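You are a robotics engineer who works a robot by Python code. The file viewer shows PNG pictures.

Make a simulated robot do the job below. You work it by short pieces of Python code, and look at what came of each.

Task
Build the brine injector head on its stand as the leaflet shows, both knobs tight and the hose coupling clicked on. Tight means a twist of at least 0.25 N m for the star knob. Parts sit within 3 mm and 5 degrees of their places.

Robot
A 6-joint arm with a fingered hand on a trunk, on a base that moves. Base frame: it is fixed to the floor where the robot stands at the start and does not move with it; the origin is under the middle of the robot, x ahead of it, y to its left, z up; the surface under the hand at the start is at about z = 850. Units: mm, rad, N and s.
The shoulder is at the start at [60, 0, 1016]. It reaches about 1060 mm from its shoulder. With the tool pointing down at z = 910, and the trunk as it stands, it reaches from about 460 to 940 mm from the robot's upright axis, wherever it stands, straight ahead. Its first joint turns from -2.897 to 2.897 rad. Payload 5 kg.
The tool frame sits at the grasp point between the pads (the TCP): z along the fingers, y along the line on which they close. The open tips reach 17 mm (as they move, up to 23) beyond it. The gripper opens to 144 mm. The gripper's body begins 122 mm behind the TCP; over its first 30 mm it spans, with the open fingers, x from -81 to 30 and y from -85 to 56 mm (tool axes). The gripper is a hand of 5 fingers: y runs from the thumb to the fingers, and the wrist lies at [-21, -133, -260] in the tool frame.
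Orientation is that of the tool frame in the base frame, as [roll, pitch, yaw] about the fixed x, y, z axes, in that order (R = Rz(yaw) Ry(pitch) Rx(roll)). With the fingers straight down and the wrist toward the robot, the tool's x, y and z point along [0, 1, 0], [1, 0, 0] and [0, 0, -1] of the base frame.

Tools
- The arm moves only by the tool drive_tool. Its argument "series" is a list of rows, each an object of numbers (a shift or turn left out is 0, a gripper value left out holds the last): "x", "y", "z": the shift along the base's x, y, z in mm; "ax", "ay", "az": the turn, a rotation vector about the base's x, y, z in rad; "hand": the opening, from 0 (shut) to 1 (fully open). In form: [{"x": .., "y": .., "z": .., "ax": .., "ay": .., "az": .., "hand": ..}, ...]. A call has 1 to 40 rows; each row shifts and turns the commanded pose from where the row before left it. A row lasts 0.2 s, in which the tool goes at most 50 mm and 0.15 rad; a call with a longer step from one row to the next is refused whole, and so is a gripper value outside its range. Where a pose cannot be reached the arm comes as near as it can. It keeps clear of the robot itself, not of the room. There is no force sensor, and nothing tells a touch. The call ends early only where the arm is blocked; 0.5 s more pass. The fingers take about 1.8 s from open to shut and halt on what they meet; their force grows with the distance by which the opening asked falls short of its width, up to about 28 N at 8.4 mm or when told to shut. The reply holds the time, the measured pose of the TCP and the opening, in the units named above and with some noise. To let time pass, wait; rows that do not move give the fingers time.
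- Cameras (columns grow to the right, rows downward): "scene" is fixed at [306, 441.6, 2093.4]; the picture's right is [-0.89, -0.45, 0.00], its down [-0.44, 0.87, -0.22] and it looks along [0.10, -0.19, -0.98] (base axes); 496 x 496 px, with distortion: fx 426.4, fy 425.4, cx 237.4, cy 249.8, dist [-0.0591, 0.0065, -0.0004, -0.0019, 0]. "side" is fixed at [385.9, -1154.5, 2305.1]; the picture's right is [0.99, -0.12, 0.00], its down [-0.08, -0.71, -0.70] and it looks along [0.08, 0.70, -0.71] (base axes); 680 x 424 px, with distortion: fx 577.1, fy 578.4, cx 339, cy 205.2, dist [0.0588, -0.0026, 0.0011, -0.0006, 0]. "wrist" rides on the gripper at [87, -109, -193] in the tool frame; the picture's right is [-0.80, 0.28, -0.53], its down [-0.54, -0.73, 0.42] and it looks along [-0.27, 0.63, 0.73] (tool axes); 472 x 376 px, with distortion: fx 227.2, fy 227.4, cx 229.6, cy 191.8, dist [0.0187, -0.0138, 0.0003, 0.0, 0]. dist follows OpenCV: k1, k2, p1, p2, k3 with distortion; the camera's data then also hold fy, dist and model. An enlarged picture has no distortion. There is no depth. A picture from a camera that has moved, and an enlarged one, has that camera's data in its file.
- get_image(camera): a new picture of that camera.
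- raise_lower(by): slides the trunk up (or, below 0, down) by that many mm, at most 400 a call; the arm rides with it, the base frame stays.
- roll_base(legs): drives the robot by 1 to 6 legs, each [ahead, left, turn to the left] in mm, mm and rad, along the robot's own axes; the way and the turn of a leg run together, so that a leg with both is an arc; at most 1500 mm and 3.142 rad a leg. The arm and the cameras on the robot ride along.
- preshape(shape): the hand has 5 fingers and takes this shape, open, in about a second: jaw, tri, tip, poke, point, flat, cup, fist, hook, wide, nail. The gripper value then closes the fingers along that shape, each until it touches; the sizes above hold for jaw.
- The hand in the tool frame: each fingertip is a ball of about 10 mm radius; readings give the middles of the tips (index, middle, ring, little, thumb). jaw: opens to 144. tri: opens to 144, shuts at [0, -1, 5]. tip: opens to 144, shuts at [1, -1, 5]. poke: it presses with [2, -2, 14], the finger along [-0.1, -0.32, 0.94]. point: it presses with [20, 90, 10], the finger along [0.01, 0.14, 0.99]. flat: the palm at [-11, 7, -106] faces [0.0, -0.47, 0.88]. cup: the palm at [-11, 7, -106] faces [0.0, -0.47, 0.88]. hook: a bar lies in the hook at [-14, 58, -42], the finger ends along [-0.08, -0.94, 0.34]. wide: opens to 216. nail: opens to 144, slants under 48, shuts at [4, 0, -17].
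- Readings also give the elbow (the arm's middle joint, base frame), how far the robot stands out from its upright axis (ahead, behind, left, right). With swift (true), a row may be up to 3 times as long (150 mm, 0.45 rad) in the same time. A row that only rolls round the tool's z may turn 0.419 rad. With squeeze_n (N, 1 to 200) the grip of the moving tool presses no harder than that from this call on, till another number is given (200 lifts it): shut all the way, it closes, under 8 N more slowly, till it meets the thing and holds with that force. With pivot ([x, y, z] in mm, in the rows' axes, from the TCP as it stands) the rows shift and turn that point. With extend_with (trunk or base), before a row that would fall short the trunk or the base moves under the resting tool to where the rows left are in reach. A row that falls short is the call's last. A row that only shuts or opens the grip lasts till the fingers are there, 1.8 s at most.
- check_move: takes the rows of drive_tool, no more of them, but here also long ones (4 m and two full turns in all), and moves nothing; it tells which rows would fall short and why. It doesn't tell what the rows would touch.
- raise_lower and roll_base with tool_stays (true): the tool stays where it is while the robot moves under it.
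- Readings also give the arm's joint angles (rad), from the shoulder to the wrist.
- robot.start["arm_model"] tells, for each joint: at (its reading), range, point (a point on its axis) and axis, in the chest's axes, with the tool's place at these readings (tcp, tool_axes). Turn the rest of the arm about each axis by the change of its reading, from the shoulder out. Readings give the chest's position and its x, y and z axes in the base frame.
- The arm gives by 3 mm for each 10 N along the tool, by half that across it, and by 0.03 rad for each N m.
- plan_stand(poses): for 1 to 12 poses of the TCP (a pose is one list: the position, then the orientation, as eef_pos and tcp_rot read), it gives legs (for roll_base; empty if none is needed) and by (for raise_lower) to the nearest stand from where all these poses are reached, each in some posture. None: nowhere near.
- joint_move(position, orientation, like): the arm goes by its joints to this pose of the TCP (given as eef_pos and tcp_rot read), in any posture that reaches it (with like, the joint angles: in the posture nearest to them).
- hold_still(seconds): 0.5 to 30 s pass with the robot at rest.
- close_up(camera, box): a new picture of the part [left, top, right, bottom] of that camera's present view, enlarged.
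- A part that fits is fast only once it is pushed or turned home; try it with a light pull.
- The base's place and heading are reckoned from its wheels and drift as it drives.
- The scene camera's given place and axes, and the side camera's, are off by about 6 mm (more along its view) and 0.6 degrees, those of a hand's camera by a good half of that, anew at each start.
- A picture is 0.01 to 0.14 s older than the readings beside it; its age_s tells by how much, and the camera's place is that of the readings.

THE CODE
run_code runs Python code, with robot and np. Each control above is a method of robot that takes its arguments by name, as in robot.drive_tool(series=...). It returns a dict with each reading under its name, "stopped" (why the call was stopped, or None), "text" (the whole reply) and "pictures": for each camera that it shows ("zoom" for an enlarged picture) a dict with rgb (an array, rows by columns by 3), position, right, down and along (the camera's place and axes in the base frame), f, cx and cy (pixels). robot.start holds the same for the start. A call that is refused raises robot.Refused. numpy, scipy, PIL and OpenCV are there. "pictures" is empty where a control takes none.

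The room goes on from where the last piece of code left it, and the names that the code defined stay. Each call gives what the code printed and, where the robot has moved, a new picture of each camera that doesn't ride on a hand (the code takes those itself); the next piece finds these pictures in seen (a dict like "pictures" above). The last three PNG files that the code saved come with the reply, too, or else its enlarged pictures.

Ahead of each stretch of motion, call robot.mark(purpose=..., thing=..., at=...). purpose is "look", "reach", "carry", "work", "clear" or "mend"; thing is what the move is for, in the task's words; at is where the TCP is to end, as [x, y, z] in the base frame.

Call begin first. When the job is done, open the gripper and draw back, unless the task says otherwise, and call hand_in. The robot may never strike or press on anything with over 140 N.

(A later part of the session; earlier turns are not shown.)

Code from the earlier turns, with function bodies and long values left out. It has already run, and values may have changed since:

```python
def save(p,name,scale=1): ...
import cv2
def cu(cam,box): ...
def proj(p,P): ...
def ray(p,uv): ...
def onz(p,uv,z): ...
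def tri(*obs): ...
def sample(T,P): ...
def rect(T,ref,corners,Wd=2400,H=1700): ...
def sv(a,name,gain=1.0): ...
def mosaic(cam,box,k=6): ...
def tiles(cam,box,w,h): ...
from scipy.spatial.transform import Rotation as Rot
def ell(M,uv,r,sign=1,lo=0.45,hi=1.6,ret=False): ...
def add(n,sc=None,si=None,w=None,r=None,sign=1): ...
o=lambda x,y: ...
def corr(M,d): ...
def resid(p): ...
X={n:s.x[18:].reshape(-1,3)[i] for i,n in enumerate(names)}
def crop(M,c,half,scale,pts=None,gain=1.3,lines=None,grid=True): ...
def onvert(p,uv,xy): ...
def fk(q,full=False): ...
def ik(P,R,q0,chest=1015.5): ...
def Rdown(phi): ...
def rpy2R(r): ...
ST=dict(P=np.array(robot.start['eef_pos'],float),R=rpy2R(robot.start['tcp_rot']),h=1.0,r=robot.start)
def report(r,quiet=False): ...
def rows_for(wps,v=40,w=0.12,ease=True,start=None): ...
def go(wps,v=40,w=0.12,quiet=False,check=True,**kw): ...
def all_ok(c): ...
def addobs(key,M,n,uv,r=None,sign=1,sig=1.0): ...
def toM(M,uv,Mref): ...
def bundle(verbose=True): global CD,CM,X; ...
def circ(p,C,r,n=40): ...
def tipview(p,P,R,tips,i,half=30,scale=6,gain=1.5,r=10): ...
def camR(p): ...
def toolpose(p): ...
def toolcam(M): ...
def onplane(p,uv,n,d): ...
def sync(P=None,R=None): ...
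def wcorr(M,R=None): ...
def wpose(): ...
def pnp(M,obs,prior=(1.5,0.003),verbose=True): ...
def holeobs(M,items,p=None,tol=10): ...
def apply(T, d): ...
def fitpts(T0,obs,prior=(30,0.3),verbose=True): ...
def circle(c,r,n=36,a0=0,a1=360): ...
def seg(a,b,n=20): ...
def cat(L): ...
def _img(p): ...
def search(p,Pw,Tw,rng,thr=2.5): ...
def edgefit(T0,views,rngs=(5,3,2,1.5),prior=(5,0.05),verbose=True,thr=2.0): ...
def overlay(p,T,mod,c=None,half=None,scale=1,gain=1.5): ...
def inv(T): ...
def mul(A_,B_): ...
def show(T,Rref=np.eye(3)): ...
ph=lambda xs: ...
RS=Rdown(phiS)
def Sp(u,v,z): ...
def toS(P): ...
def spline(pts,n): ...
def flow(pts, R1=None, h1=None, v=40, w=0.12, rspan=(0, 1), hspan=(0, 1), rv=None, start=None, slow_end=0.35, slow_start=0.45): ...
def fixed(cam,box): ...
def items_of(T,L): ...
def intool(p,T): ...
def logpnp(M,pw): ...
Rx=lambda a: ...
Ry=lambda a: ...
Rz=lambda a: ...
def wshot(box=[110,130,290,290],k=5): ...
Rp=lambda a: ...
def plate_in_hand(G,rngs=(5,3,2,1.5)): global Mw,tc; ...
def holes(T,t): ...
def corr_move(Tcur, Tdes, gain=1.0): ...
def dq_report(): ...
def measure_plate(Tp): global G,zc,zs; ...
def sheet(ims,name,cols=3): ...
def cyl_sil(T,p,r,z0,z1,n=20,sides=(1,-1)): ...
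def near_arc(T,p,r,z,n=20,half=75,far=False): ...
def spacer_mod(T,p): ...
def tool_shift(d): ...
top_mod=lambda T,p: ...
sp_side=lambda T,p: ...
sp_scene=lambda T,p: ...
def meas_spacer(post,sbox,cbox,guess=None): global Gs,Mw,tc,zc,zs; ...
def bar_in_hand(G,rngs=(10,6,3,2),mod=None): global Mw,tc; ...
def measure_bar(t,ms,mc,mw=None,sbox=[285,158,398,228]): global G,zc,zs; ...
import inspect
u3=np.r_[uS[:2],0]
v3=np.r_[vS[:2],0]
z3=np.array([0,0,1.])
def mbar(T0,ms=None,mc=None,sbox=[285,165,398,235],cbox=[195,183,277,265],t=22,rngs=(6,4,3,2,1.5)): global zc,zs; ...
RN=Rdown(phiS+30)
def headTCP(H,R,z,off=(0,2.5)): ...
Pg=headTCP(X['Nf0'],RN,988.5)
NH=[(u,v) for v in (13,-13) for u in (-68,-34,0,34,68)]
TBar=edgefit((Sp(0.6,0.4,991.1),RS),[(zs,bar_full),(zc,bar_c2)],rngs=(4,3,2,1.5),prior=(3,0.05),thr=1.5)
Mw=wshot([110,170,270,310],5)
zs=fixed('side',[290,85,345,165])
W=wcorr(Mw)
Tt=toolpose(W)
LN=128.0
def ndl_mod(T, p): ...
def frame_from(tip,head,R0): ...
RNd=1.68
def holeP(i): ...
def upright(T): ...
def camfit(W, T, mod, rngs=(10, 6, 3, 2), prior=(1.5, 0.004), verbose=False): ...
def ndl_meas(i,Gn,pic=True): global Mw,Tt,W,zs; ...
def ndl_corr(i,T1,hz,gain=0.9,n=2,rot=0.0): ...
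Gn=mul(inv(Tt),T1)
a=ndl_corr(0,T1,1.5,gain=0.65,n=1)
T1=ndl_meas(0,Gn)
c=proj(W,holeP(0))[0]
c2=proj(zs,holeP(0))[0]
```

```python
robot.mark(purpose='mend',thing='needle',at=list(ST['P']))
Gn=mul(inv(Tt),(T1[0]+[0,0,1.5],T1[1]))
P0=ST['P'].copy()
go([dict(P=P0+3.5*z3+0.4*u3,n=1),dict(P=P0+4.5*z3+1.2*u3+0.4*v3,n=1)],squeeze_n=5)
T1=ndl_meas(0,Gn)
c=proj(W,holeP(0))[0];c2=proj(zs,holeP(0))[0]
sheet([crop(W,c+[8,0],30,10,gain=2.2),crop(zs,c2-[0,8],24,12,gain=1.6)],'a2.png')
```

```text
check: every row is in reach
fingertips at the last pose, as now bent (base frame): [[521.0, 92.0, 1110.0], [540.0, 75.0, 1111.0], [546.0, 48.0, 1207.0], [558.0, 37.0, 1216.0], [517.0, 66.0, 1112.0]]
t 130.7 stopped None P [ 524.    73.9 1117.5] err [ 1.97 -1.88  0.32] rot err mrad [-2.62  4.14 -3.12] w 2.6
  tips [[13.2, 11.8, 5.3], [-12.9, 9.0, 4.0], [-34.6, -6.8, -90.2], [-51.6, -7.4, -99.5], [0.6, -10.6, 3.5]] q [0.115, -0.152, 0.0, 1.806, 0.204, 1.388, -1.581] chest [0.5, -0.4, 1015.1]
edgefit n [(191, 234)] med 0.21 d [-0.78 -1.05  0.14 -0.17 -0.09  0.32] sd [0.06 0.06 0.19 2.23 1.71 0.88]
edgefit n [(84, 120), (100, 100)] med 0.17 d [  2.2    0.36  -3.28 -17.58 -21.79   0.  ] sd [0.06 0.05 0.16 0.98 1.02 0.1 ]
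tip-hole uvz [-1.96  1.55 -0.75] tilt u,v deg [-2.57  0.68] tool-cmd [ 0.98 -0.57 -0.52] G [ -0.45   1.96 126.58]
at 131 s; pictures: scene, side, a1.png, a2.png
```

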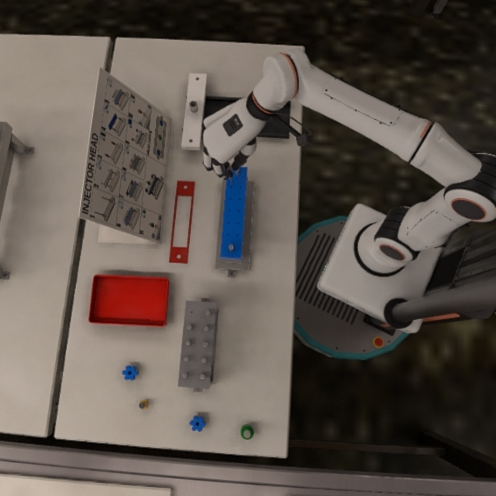

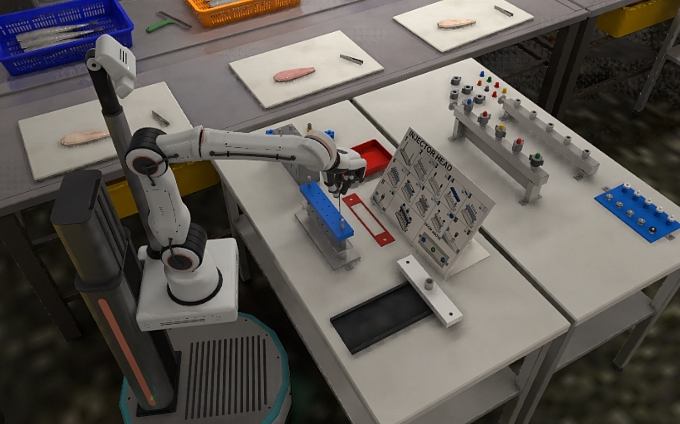

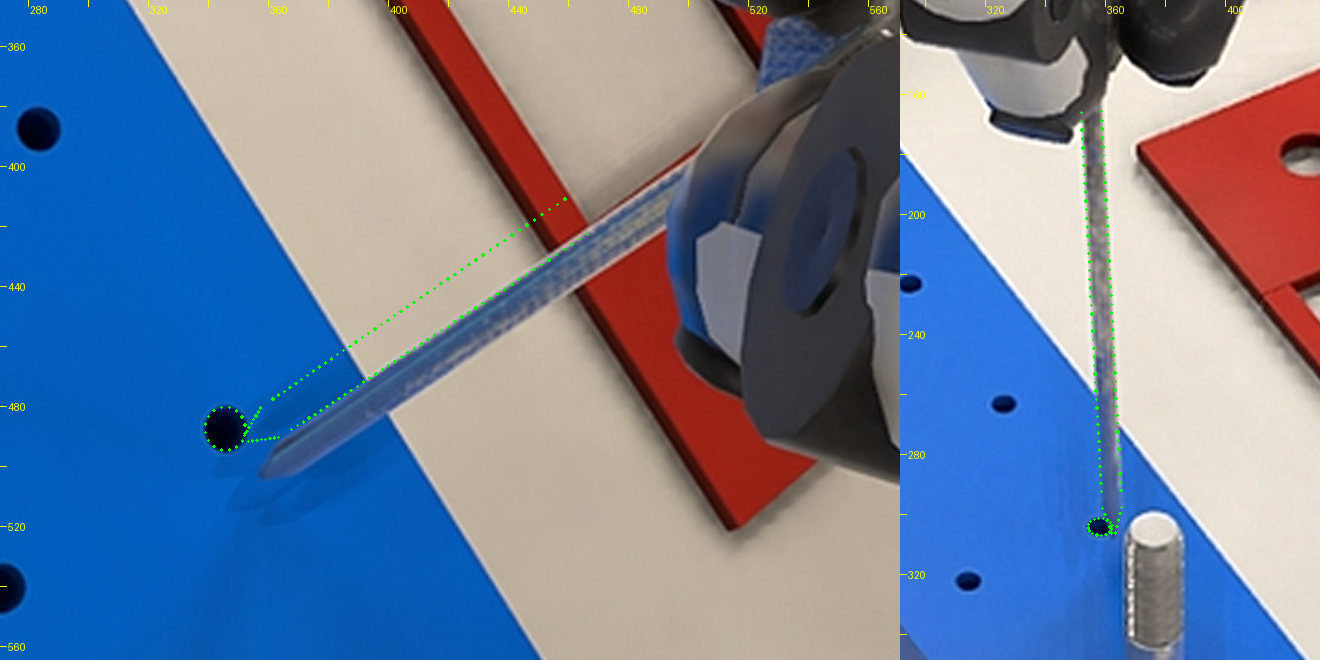

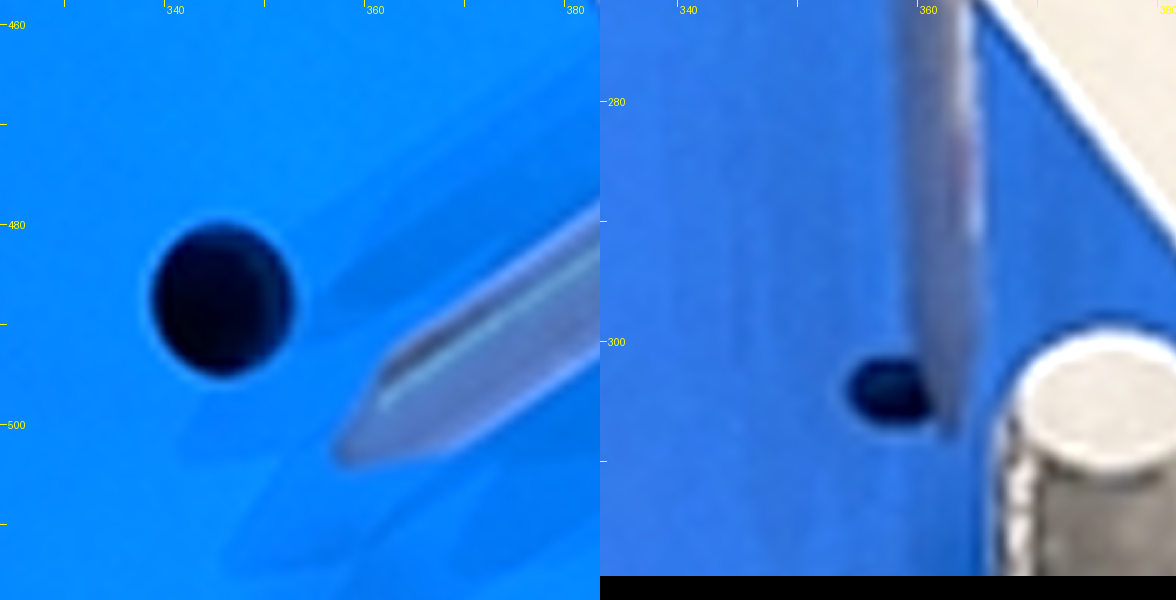

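```python
def gradimg(p):
    im=cv2.GaussianBlur(np.asarray(p['rgb'],'float32'),(0,0),0.8)
    return cv2.Sobel(im,cv2.CV_32F,1,0,ksize=3)/8,cv2.Sobel(im,cv2.CV_32F,0,1,ksize=3)/8
def line_search(p,T,span_tip,span_head,z0,z1):
    # find the shaft's middle line in picture p: offsets at both ends, across the line
    A=T[0]-T[1][:,2]*z0;B=T[0]-T[1][:,2]*z1;a,b=proj(p,np.array([A,B]))
    t=(b-a)/np.linalg.norm(b-a);n=np.array([-t[1],t[0]])
    ra,rb=[RNd*p['f']/((Q-p['position'])@p['along']) for Q in (A,B)];ka=ra/RNd;kb=rb/RNd
    gx,gy=gradimg(p);g=np.sqrt(np.linalg.norm(gx*n[0]+gy*n[1],axis=2)).clip(0,5).astype('float32')
    s=np.linspace(0,1,70);oa=np.arange(-span_tip*ka,span_tip*ka,0.5);ob=np.arange(-span_head*kb,span_head*kb,0.5)
    OA,OB=np.meshgrid(oa,ob,indexing='ij');OA=OA.ravel()[:,None];OB=OB.ravel()[:,None];v=[]
    for sg in (1,-1):
        o=(OA+sg*ra)*(1-s)+(OB+sg*rb)*s;Q=(a+(b-a)*s[:,None])[None]+o[...,None]*n
        v.append(cv2.remap(g,Q[...,0].astype('float32'),Q[...,1].astype('float32'),cv2.INTER_LINEAR).mean(1))
    k=np.argmax(v[0]*v[1]);return a+n*OA[k,0],b+n*OB[k,0]
def plane_of(p,l):
    o,d1=ray(p,l[0]);_,d2=ray(p,l[1]);n=np.cross(d1,d2);n/=np.linalg.norm(n);return n,n@o
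def ndl_fit(Tn,W,zs,span=9,z0=9):
    pl=[plane_of(W,line_search(W,Tn,span,span*0.55,z0,LN-52)),plane_of(zs,line_search(zs,Tn,span,4,z0,LN-28))]
    pt=lambda z:np.linalg.solve(np.array([pl[0][0],pl[1][0],[0,0,1.]]),[pl[0][1],pl[1][1],z])
    Tc=frame_from(pt(Tn[0][2]),pt(Tn[0][2]+LN),Tn[1])
    return edgefit(Tc,[(W,ndl_mod),(zs,ndl_mod)],rngs=(4,3,2,1.5),prior=[1,1,3,.01,.01,1e-4],thr=1.0)
def ndl_meas(i,Gn,pic=True,z0=9):
    global W,zs,Tt,Mw
    Mw=wshot([110,160,260,320],5);W0=wcorr(Mw)
    mod=cat([circle((u,v,0),2.05,12) for k,(u,v) in enumerate(NH) if k>=i and u>=NH[i][0]]+[seg((NH[i][0]-25,-28,0),(130,-28,0),60),seg((NH[i][0]+10,28,0),(130,28,0),40),seg((130,-28,0),(130,28,0),14)])
    W=camfit(W0,TBar,mod,verbose=True);Tt=toolpose(W)
    Tn=mul(Tt,Gn)
    ref=robot.get_image(camera='side')['pictures']['side'];uv=proj(ref,np.array([Tn[0]-[0,0,25],Tn[0]+[0,0,135]]))
    c=uv.mean(0);zs=corr(cu('side',[int(c[0]-56),int(c[1]-35),int(c[0]+57),int(c[1]+35)]),CD['si'])
    T1=ndl_fit(Tn,W,zs,z0=z0)
    d=toS(T1[0])-toS(holeP(i));zz=T1[1][:,2]
    print('tip-hole uvz',d.round(2),'tilt u,v deg',np.degrees([zz@u3,zz@v3]).round(2),'tool-cmd',(Tt[0]-ST['P']).round(2),'G',mul(inv(Tt),T1)[0].round(2),'head',(Tt[1].T@(T1[0]-LN*zz-Tt[0])).round(2))
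    if pic:
        hp=[circle(holeP(i),2.05,16)[0]]
        def ov(p,sc,half):
            Pm,_=ndl_mod(T1,p);return crop(p,proj(p,T1[0]+[0,0,half[2]])[0],half[:2],sc,pts=np.vstack([proj(p,T1[0]+Pm@T1[1].T),proj(p,hp[0])]),gain=1.5)
        c=proj(W,holeP(i))[0];c2=proj(zs,holeP(i))[0]
        sheet([ov(W,2.5,(170,110,65)),ov(zs,2.5,(70,110,50)),crop(W,c+[8,0],25,9,gain=2.0),crop(zs,c2-[0,6],15,10,gain=1.6)],'a1.png',4)
    return T1
T1=ndl_meas(0,Gn)
print(tri((W,(357.5,503.5)),(zs,(362.5,307.7))),T1[0])
```

```text
edgefit n [(191, 234)] med 0.19 d [-0.78 -1.05  0.13 -0.17 -0.22  0.28] sd [0.06 0.06 0.19 2.24 1.7  0.88]
edgefit n [(115, 120), (100, 100)] med 0.23 d [-0.29 -0.14 -0.94 -2.14  5.5   0.  ] sd [0.06 0.04 0.13 0.62 0.86 0.1 ]
tip-hole uvz [-5.52 -0.37  1.58] tilt u,v deg [-3.2   0.37] tool-cmd [ 1.   -0.57 -0.52] G [ -2.61  -1.46 124.24] head [ 2.14  2.81 -3.6 ]
(array([526.15,  72.37, 993.64]), [0.09868389980899547, 0.09868389980877526]) [526.48  72.46 992.46]
at 131 s; pictures: a1.png
```

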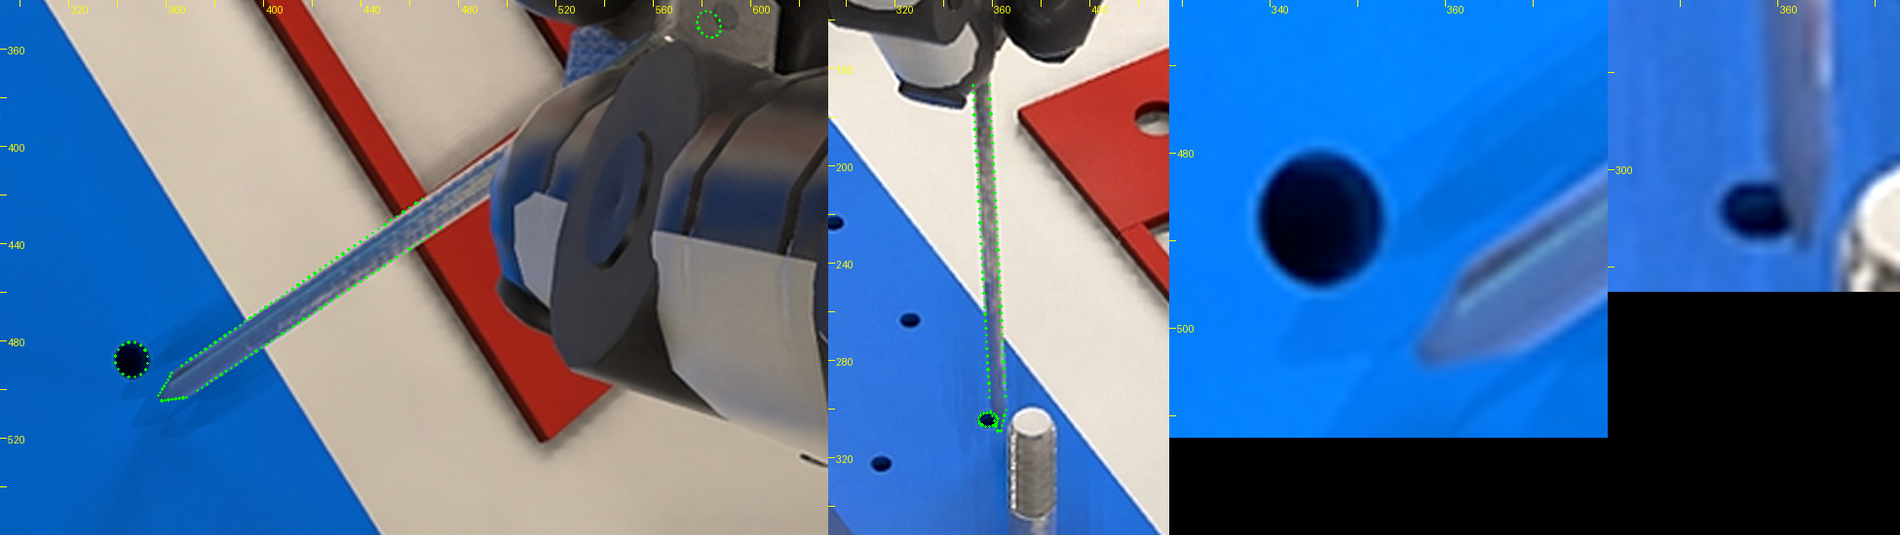

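```python
T1=(T1[0]+[0,0,1.0],T1[1])
Gn=mul(inv(Tt),T1)
robot.mark(purpose='carry',thing='needle',at=list(Sp(-68,13,1008)))
a=ndl_corr(0,T1,3.0,gain=0.95,n=3,rot=0.9)
print(a['P']-ST['P'])
go([a],squeeze_n=5)
T1=ndl_meas(0,Gn)
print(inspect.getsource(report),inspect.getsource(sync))
```

```text
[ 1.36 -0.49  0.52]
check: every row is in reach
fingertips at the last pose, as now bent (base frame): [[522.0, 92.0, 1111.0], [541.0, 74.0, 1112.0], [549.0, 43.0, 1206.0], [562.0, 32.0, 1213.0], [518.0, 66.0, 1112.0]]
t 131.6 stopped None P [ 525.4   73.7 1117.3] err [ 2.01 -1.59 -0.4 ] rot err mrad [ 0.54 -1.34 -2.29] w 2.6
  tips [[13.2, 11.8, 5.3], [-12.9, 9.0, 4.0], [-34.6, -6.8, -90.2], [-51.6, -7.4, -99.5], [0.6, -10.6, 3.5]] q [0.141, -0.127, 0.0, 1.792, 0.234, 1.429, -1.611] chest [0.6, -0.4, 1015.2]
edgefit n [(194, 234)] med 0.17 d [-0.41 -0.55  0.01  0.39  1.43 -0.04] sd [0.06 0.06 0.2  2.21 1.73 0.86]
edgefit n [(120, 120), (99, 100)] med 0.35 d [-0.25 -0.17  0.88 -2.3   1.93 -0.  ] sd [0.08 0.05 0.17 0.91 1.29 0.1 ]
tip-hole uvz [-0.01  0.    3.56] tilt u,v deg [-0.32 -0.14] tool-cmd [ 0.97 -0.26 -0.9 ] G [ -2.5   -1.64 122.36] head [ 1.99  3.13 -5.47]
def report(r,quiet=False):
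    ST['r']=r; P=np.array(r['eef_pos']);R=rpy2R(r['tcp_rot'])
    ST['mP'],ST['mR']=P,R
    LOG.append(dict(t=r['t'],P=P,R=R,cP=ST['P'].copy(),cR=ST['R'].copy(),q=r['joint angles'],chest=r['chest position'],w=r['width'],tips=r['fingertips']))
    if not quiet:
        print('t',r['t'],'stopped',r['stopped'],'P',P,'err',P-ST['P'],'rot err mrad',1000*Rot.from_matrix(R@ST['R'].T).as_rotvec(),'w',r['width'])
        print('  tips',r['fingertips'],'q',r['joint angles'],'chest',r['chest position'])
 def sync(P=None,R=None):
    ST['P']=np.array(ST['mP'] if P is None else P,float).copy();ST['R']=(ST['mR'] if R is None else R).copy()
at 132 s; pictures: scene, side, a1.png
```

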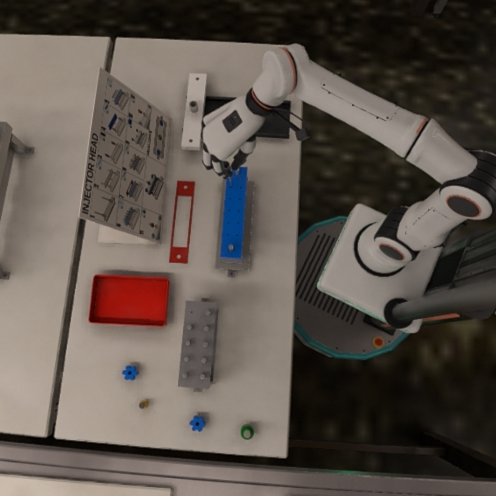

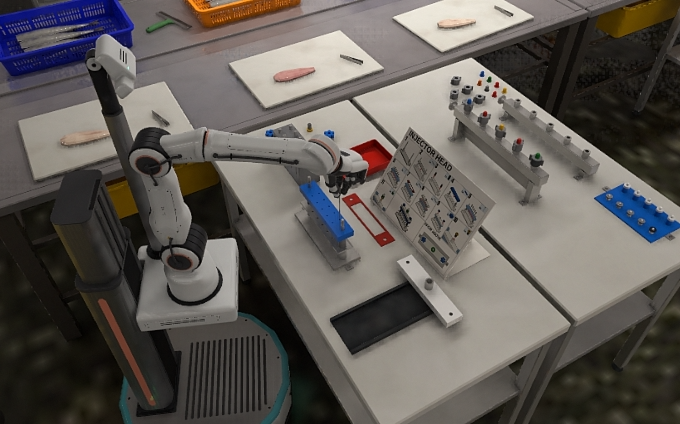

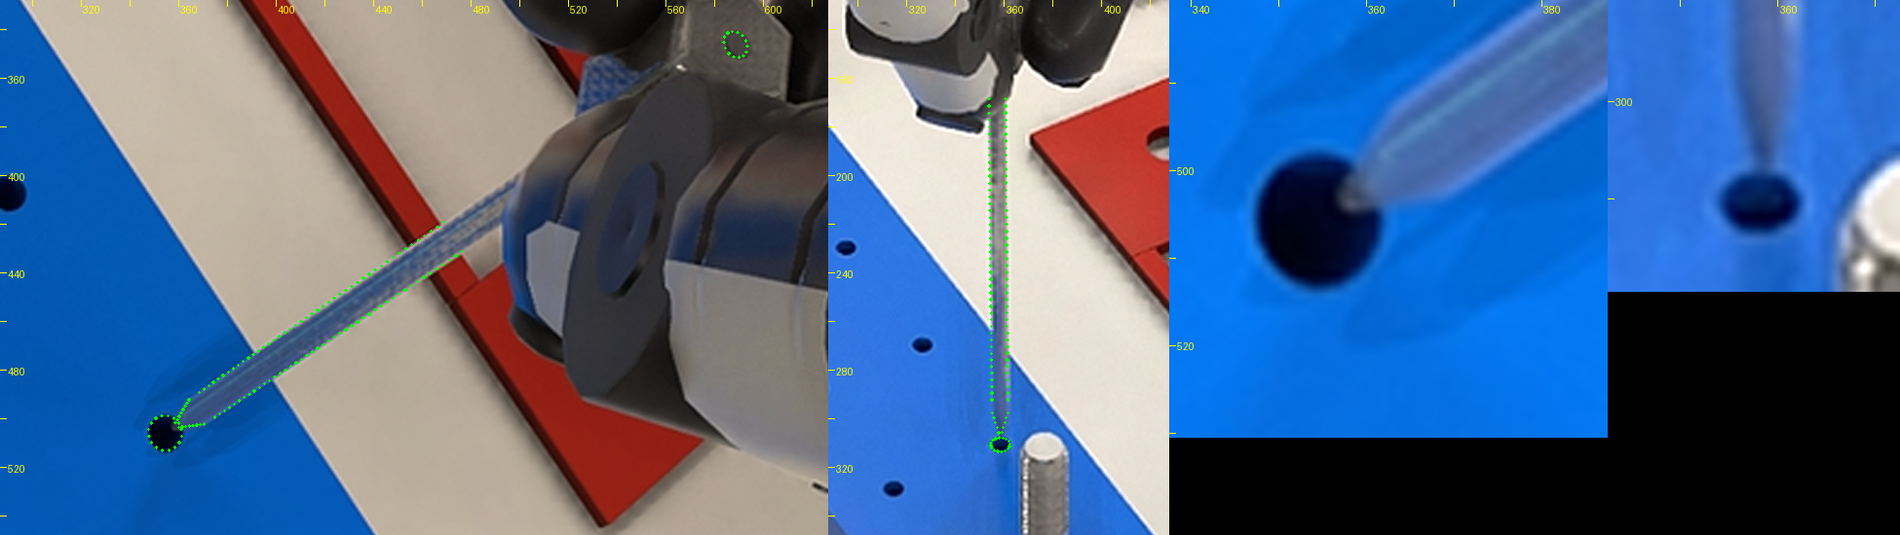

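```python
def trunk(by,quiet=False):
    r=robot.raise_lower(by=float(by));ST['P']=ST['P']+[0,0,by];report(r,quiet)
    if r['stopped']: print(r['text'])
    return r
Gn=mul(inv(Tt),T1)
r=trunk(-8);print(r['text'][:200])
T1=ndl_meas(0,Gn,z0=12)
```

```text
t 132.4 stopped None P [ 526.    73.7 1109.2] err [ 2.61 -1.59 -0.5 ] rot err mrad [-1.05 -0.13 -2.23] w 2.6
  tips [[13.2, 11.8, 5.3], [-12.9, 9.0, 4.0], [-34.6, -6.8, -90.2], [-51.6, -7.4, -99.5], [0.6, -10.6, 3.5]] q [0.14, -0.126, 0.0, 1.789, 0.232, 1.429, -1.607] chest [1.4, -0.2, 1008.3]
t: 132.4
eef_pos: [526.0, 73.7, 1109.2]
tcp_rot: [3.109, -0.032, 2.489]
width: 2.6
shape: tri
fingertips: [[13.2, 11.8, 5.3], [-12.9, 9.0, 4.0], [-34.6, -6.8, -90.2], [-51.6, -7.4, -99.5], [0.6, -10.6
edgefit n [(192, 234)] med 0.2 d [-0.5  -1.22  1.06  0.02  1.67 -0.73] sd [0.07 0.07 0.21 2.25 1.75 0.87]
edgefit n [(120, 120), (99, 100)] med 0.32 d [-0.19 -0.07  0.2  -0.65  0.99 -0.  ] sd [0.07 0.05 0.15 0.87 1.17 0.1 ]
tip-hole uvz [ 0.15  0.32 -3.68] tilt u,v deg [-0.38 -0.21] tool-cmd [ 1.4   0.23 -0.33] G [ -2.43  -1.78 122.16] head [ 2.05  3.04 -5.67]
at 132 s; pictures: scene, side, a1.png
```

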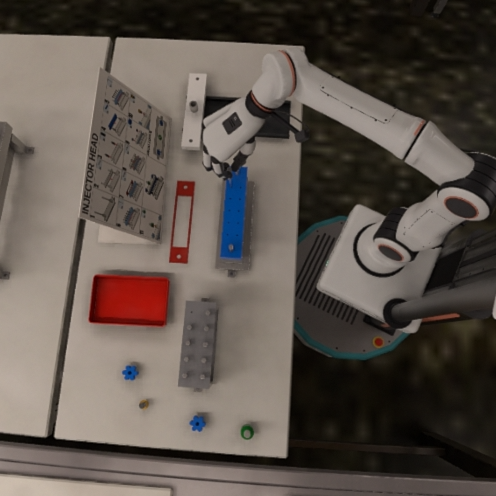

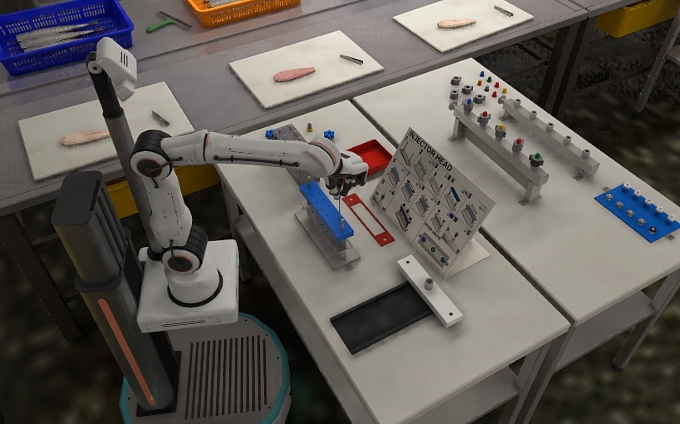

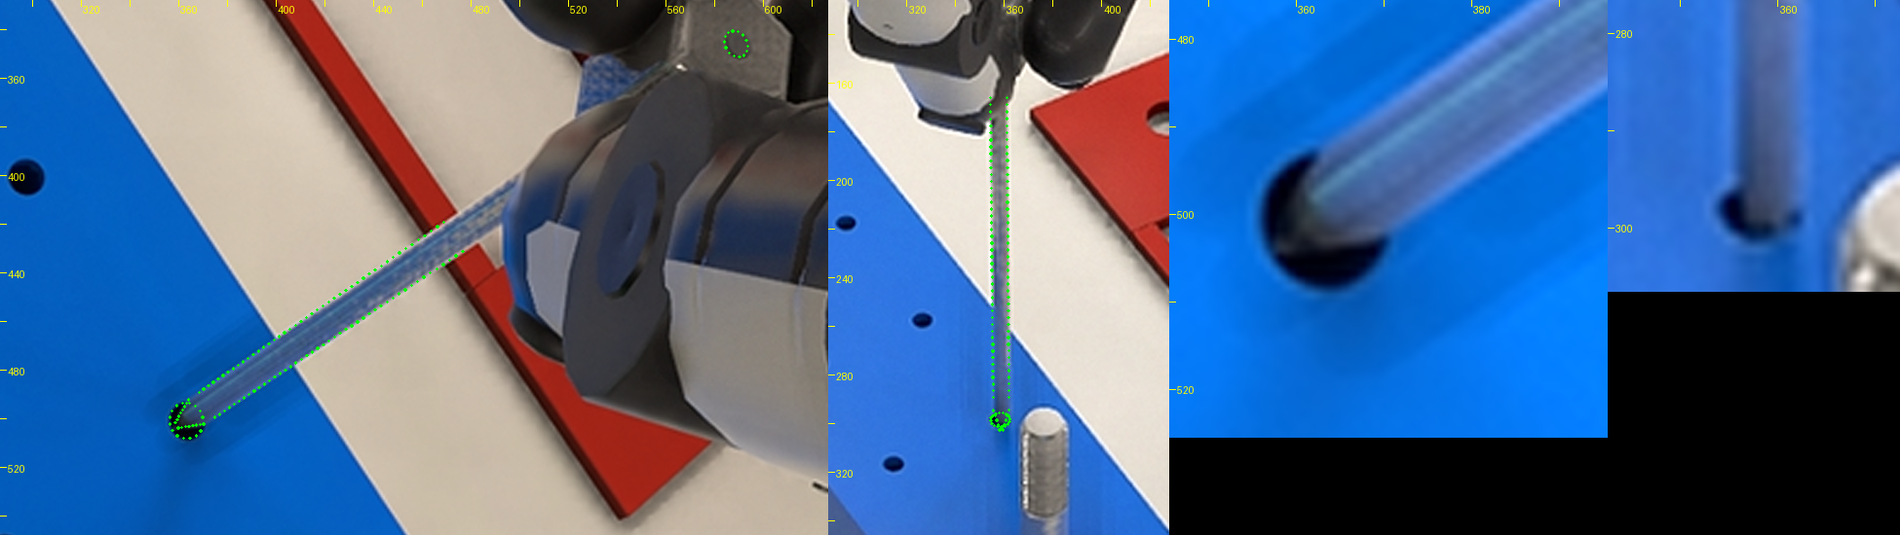

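```python
r=trunk(-97)
Mw=wshot([110,150,290,320],5);sv(Mw['rgb'],'a2.png',1.5)
zs=fixed('side',[305,185,375,265]);sheet([crop(zs,np.array(zs['rgb'].shape[1::-1])/2,np.array(zs['rgb'].shape[1::-1])/2,2,gain=1.4)],'a3.png')
```

```text
t 134.2 stopped None P [ 525.7   74.3 1013.5] err [ 2.31 -0.99  0.8 ] rot err mrad [-1.05 -0.13 -2.23] w 2.6
  tips [[13.2, 11.8, 5.3], [-12.9, 9.0, 4.0], [-34.6, -6.8, -90.2], [-51.6, -7.4, -99.5], [0.6, -10.6, 3.5]] q [0.141, -0.127, 0.0, 1.794, 0.236, 1.426, -1.611] chest [1.2, -0.6, 913.0]
at 134 s; pictures: scene, side, a2.png, a3.png
```

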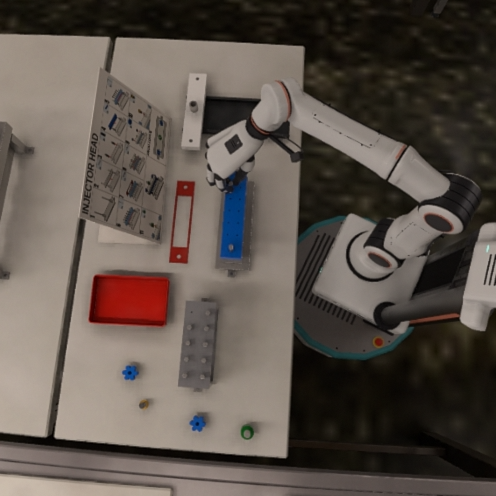

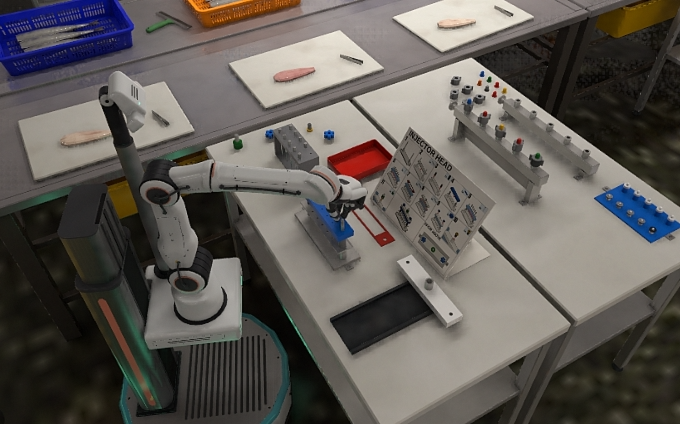

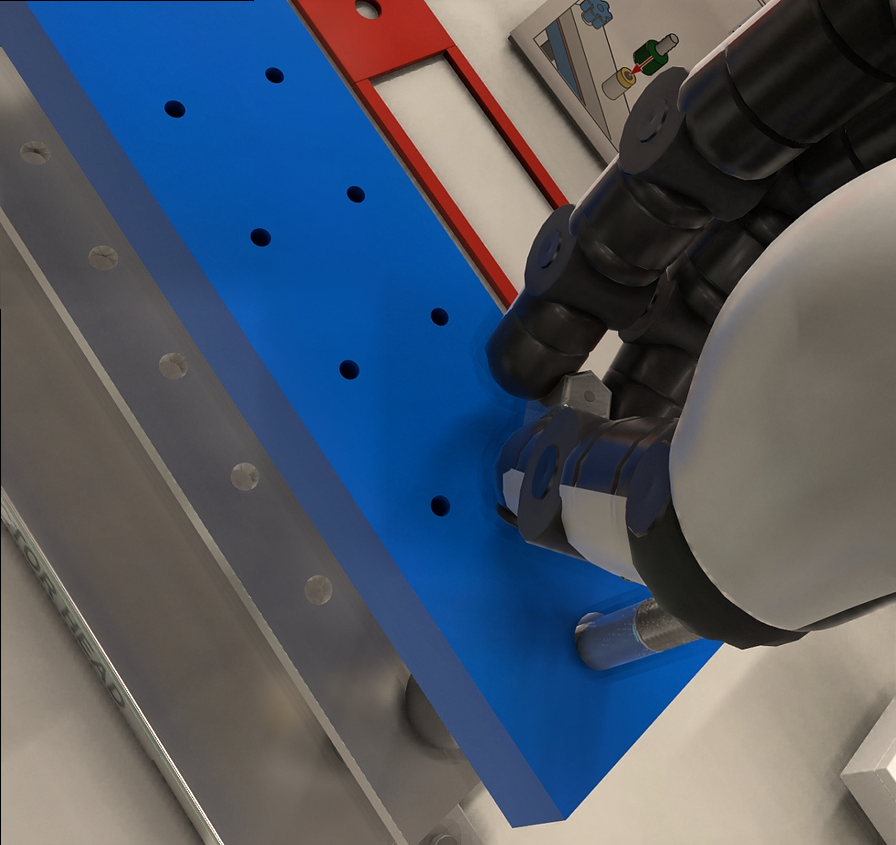

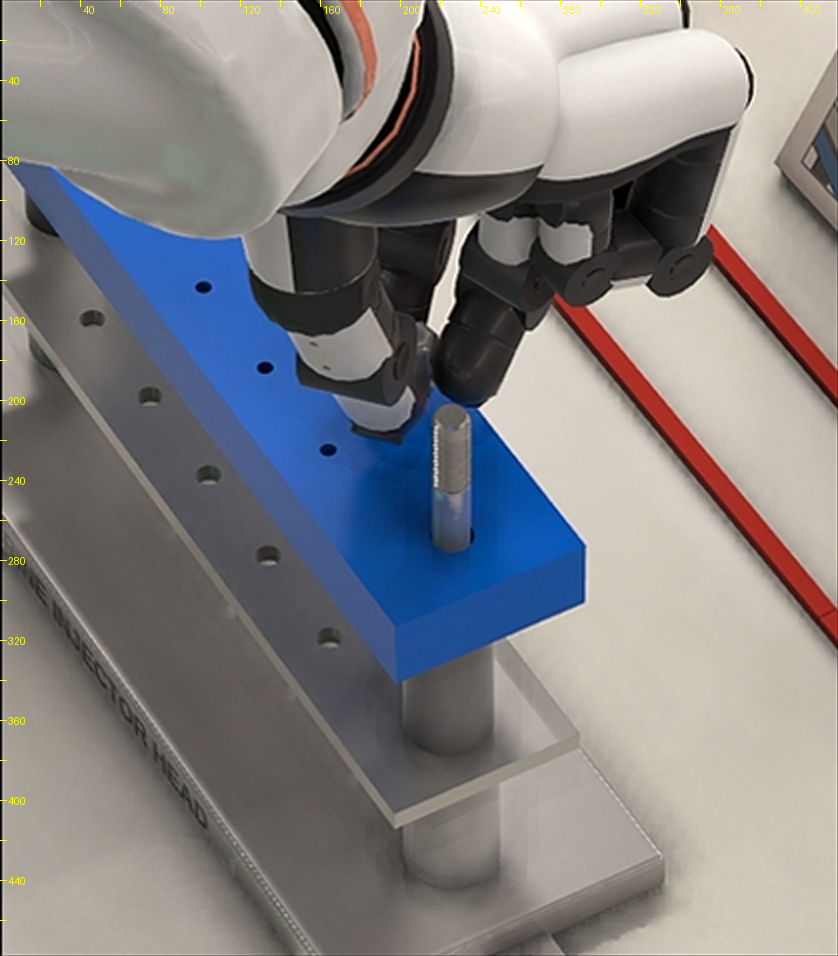

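```python
OFF_R=np.array([0.7,0.3,-2.0])   # true tool minus command at the rack
def release_and_next(name,R=None,hov=23,hopen=0.15):
    global Pg,Mw,W
    R=RN if R is None else R
    P0=ST['P'].copy()
    robot.mark(purpose='clear',thing='needle',at=list(P0+[0,0,45]))
    go([dict(h=0.10,n=1)],squeeze_n=5,quiet=True)
    Pg=headTCP(X[name],R,988.5)
    robot.mark(purpose='reach',thing='needle',at=list(Pg))
    s0=toS(P0);s1=toS(Pg)
    pts=[P0+[0,0,22],P0+[0,0,45]+8*u3+3*v3]
    if s0[0]<50: pts.append(Sp(95,max(s0[1],0)*0.4+45,1075))
    pts+=[Sp(s1[0]-75,s1[1]-8,1066),Pg+[0,0,hov+22]-8*u3,Pg+[0,0,hov]]
    go(flow(pts,R,hopen,v=44,rspan=(0.15,0.8),hspan=(0,0.3)),squeeze_n=5)
release_and_next('Nf1')
Mw=wshot([130,150,300,300],5);sv(Mw['rgb'],'a2.png',1.5)
zs=fixed('side',[300,180,375,265]);zc=fixed('scene',[205,160,270,255])
sheet([crop(zs,proj(zs,holeP(0))[0],(110,110),4,gain=1.4,pts=proj(zs,circle(holeP(0)+[0,0,16],6,12)[0])),crop(zc,proj(zc,holeP(0))[0],(110,110),4,gain=1.4,pts=proj(zc,circle(holeP(0)+[0,0,16],6,12)[0]))],'a3.png')
```

```text
check: every row is in reach
fingertips at the last pose, as now bent (base frame): [[447.0, 484.0, 1005.0], [467.0, 469.0, 1005.0], [470.0, 434.0, 1091.0], [482.0, 421.0, 1099.0], [436.0, 447.0, 1006.0]]
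t 138.2 stopped None P [ 446.3  462.4 1011.6] err [ 0.46 -1.01  0.1 ] rot err mrad [-1.46  2.37 -0.15] w 20.7
  tips [[12.9, 21.0, 5.7], [-11.5, 21.0, 6.2], [-34.8, -10.7, -77.8], [-52.1, -11.8, -87.7], [-0.1, -22.1, 3.9]] q [-0.815, 0.059, 0.0, 1.583, -0.183, 1.005, -0.407] chest [1.0, 1.4, 913.2]
at 138 s; pictures: scene, side, a2.png, a3.png
```

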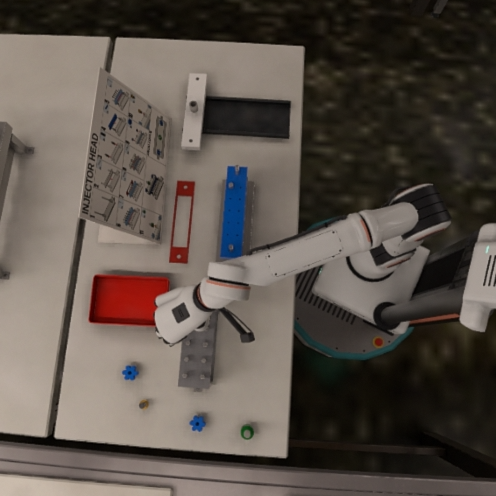

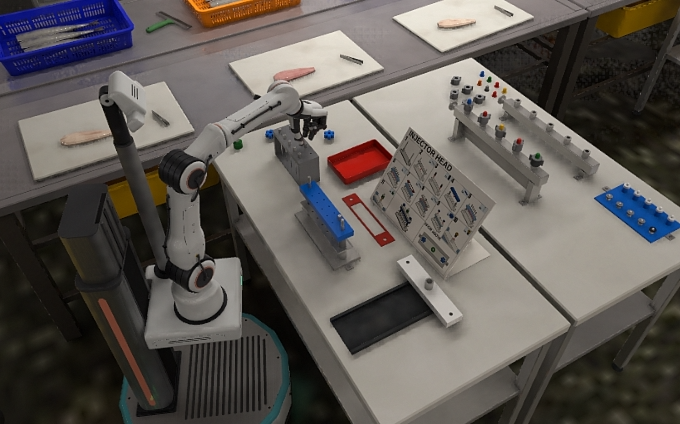

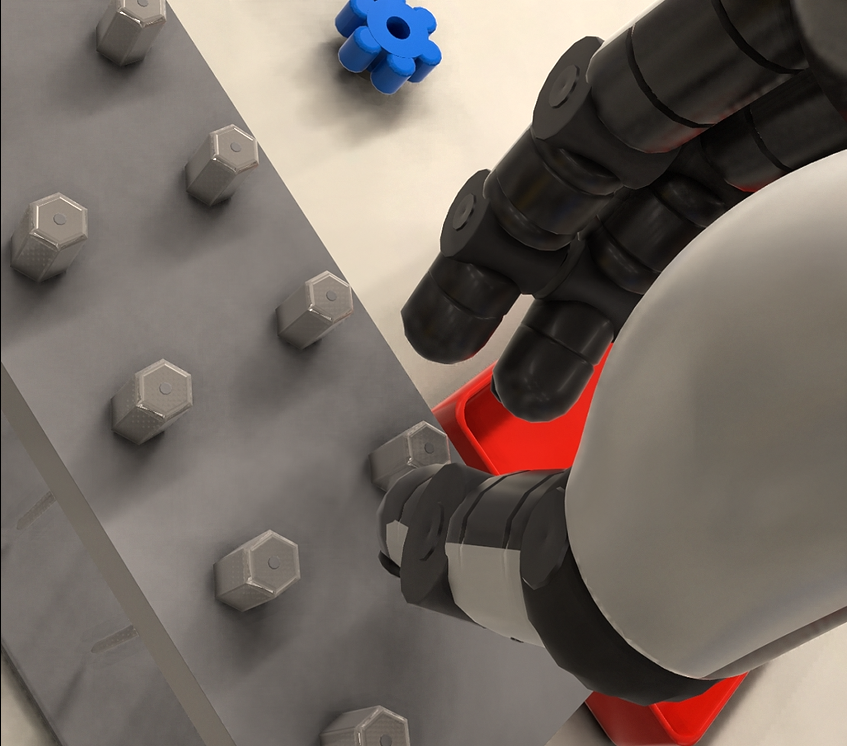

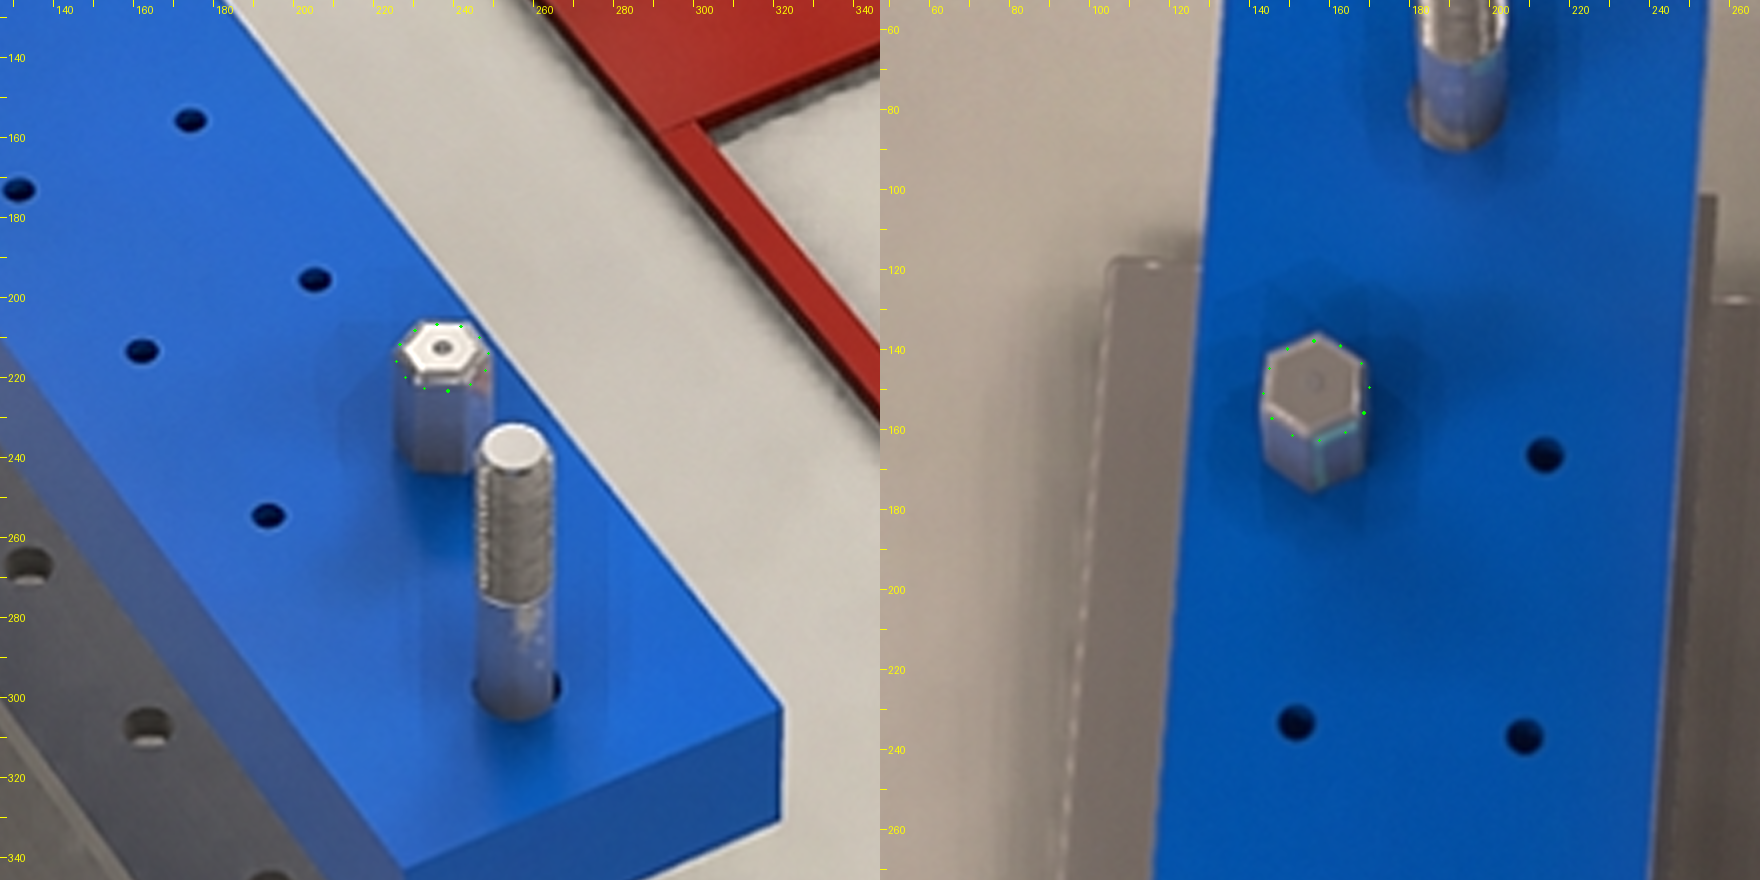

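```python
Ph_,e=tri((zs,(237.3,212.7)),(zc,(156.7,148.3)));print(toS(Ph_)-toS(holeP(0)),e)
def hexmod(r,z,yaw):
    V=[(r*np.cos(np.radians(yaw+60*k)),r*np.sin(np.radians(yaw+60*k)),z) for k in range(7)];return np.array(V)
T=(holeP(0),RS)
L=[proj(zs,T[0]+hexmod(6.6,-z,0)@T[1].T) for z in (0,16,18)]
a=crop(zs,proj(zs,holeP(0)+[0,0,8])[0],30,12,gain=1.4,lines=L)
zr=fixed('side',[270,120,330,175])
Nn=X['Nn0'];L=[proj(zr,np.r_[Nn[:2],973.1]+hexmod(6.6,-z,30)@RS.T) for z in (0,16)]
b=crop(zr,proj(zr,Nn-[0,0,8])[0],30,12,gain=1.4,lines=L)
sheet([a,b,crop(zs,proj(zs,holeP(0)+[0,0,8])[0],30,12,gain=1.4),crop(zr,proj(zr,Nn-[0,0,8])[0],30,12,gain=1.4)],'a1.png',2)
```

```text
[-0.19 -0.03 17.93] [0.040573216441834835, 0.040573216441752206]
at 138 s; pictures: a1.png
```

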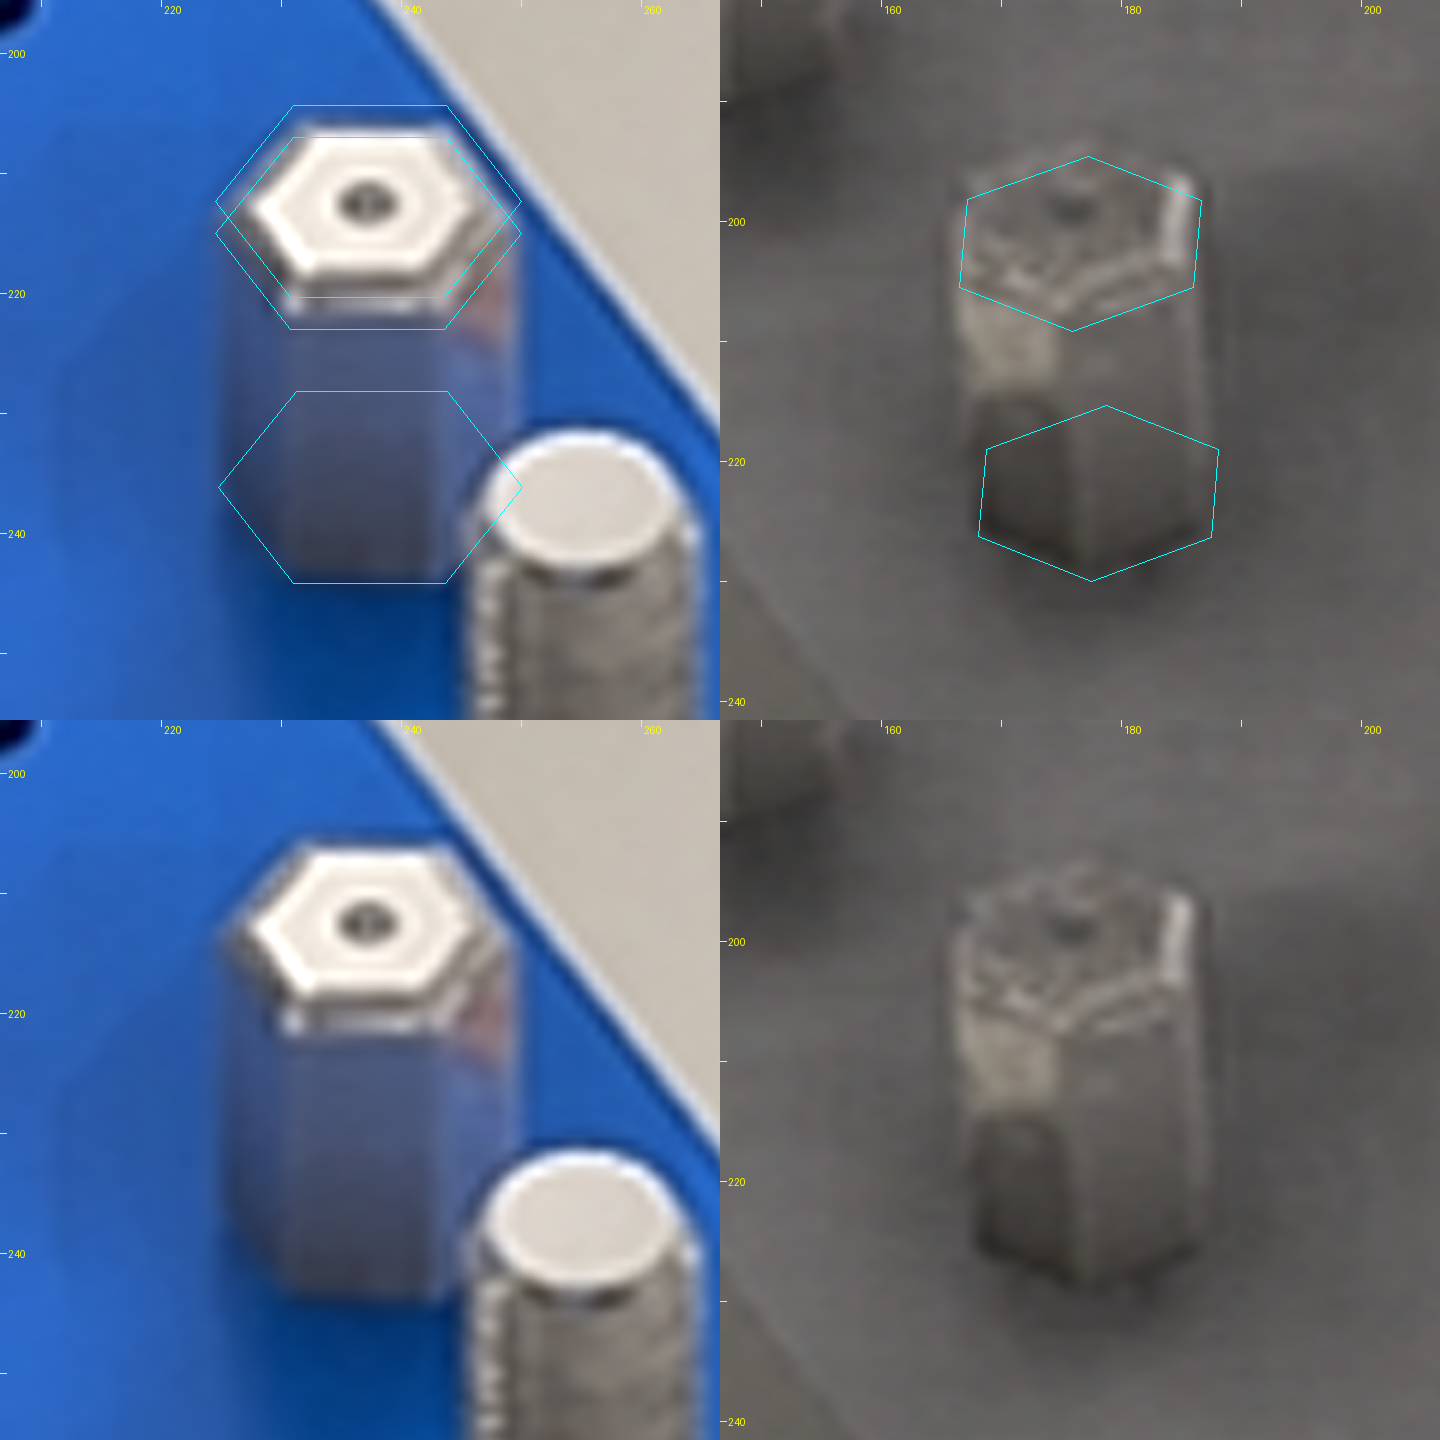

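```python
ZH=991.1
def hexedges(c,r,yaw,n=5):
    V=hexmod(r,0,yaw)+c;return cat([seg(V[k]*0.85+V[k+1]*0.15,V[k]*0.15+V[k+1]*0.85,n) for k in range(6)])
LEFT=[f'Nf{i}' for i in range(1,5)]+[f'Nn{i}' for i in range(5)]
def head_meas(name,pic='a2.png'):
    global Mw,W,Tt
    Mw=wshot([130,150,300,300],5);W=wcorr(Mw);Tt=toolpose(W)
    H=np.r_[X[name][:2],ZH];L=[]
    for k in LEFT:
        c=RS.T@(np.r_[X[k][:2],ZH]-H)
        if np.linalg.norm(c)<65 and c[0]>-5: L+=[circle(c,1.15,12),hexedges(c,5.45,30)]
    mod=cat(L);best=None
    for dx in (-1.2,0,1.2):
        for dy in (-1.2,0,1.2):
            T=edgefit((H+[dx,dy,0],RS),[(W,mod)],rngs=(3,2,1.5),prior=[2,2,1e-3,1e-5,1e-5,1e-5],thr=0.8,verbose=False)
            q,n,ok=search(W,T[0]+mod[0]@T[1].T,mod[1]@T[1].T,1.5,0.8);e=abs(((proj(W,T[0]+mod[0]@T[1].T)-q)*n).sum(1));sc=(ok&(e<0.8)).mean()
            if best is None or sc>best[0]: best=(sc,T)
    T=best[1];ht=Tt[1].T@(T[0]-Tt[0])
    print(name,'score',round(best[0],2),'shift',(T[0]-H).round(2),'in tool',ht.round(2),'tool-cmd',(Tt[0]-ST['P']).round(2))
    if pic: crop(W,proj(W,T[0])[0]+[-60,0],(130,90),2.5,pts=proj(W,T[0]+mod[0]@T[1].T),gain=1.5).save(pic)
    return ht
ht=head_meas('Nf1')
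```

```text
Nf1 score 0.64 shift [-0.79 -1.47 -0.  ] in tool [ 0.71 -0.24 20.24] tool-cmd [ 1.5   0.35 -0.16]
at 138 s; pictures: a2.png
```

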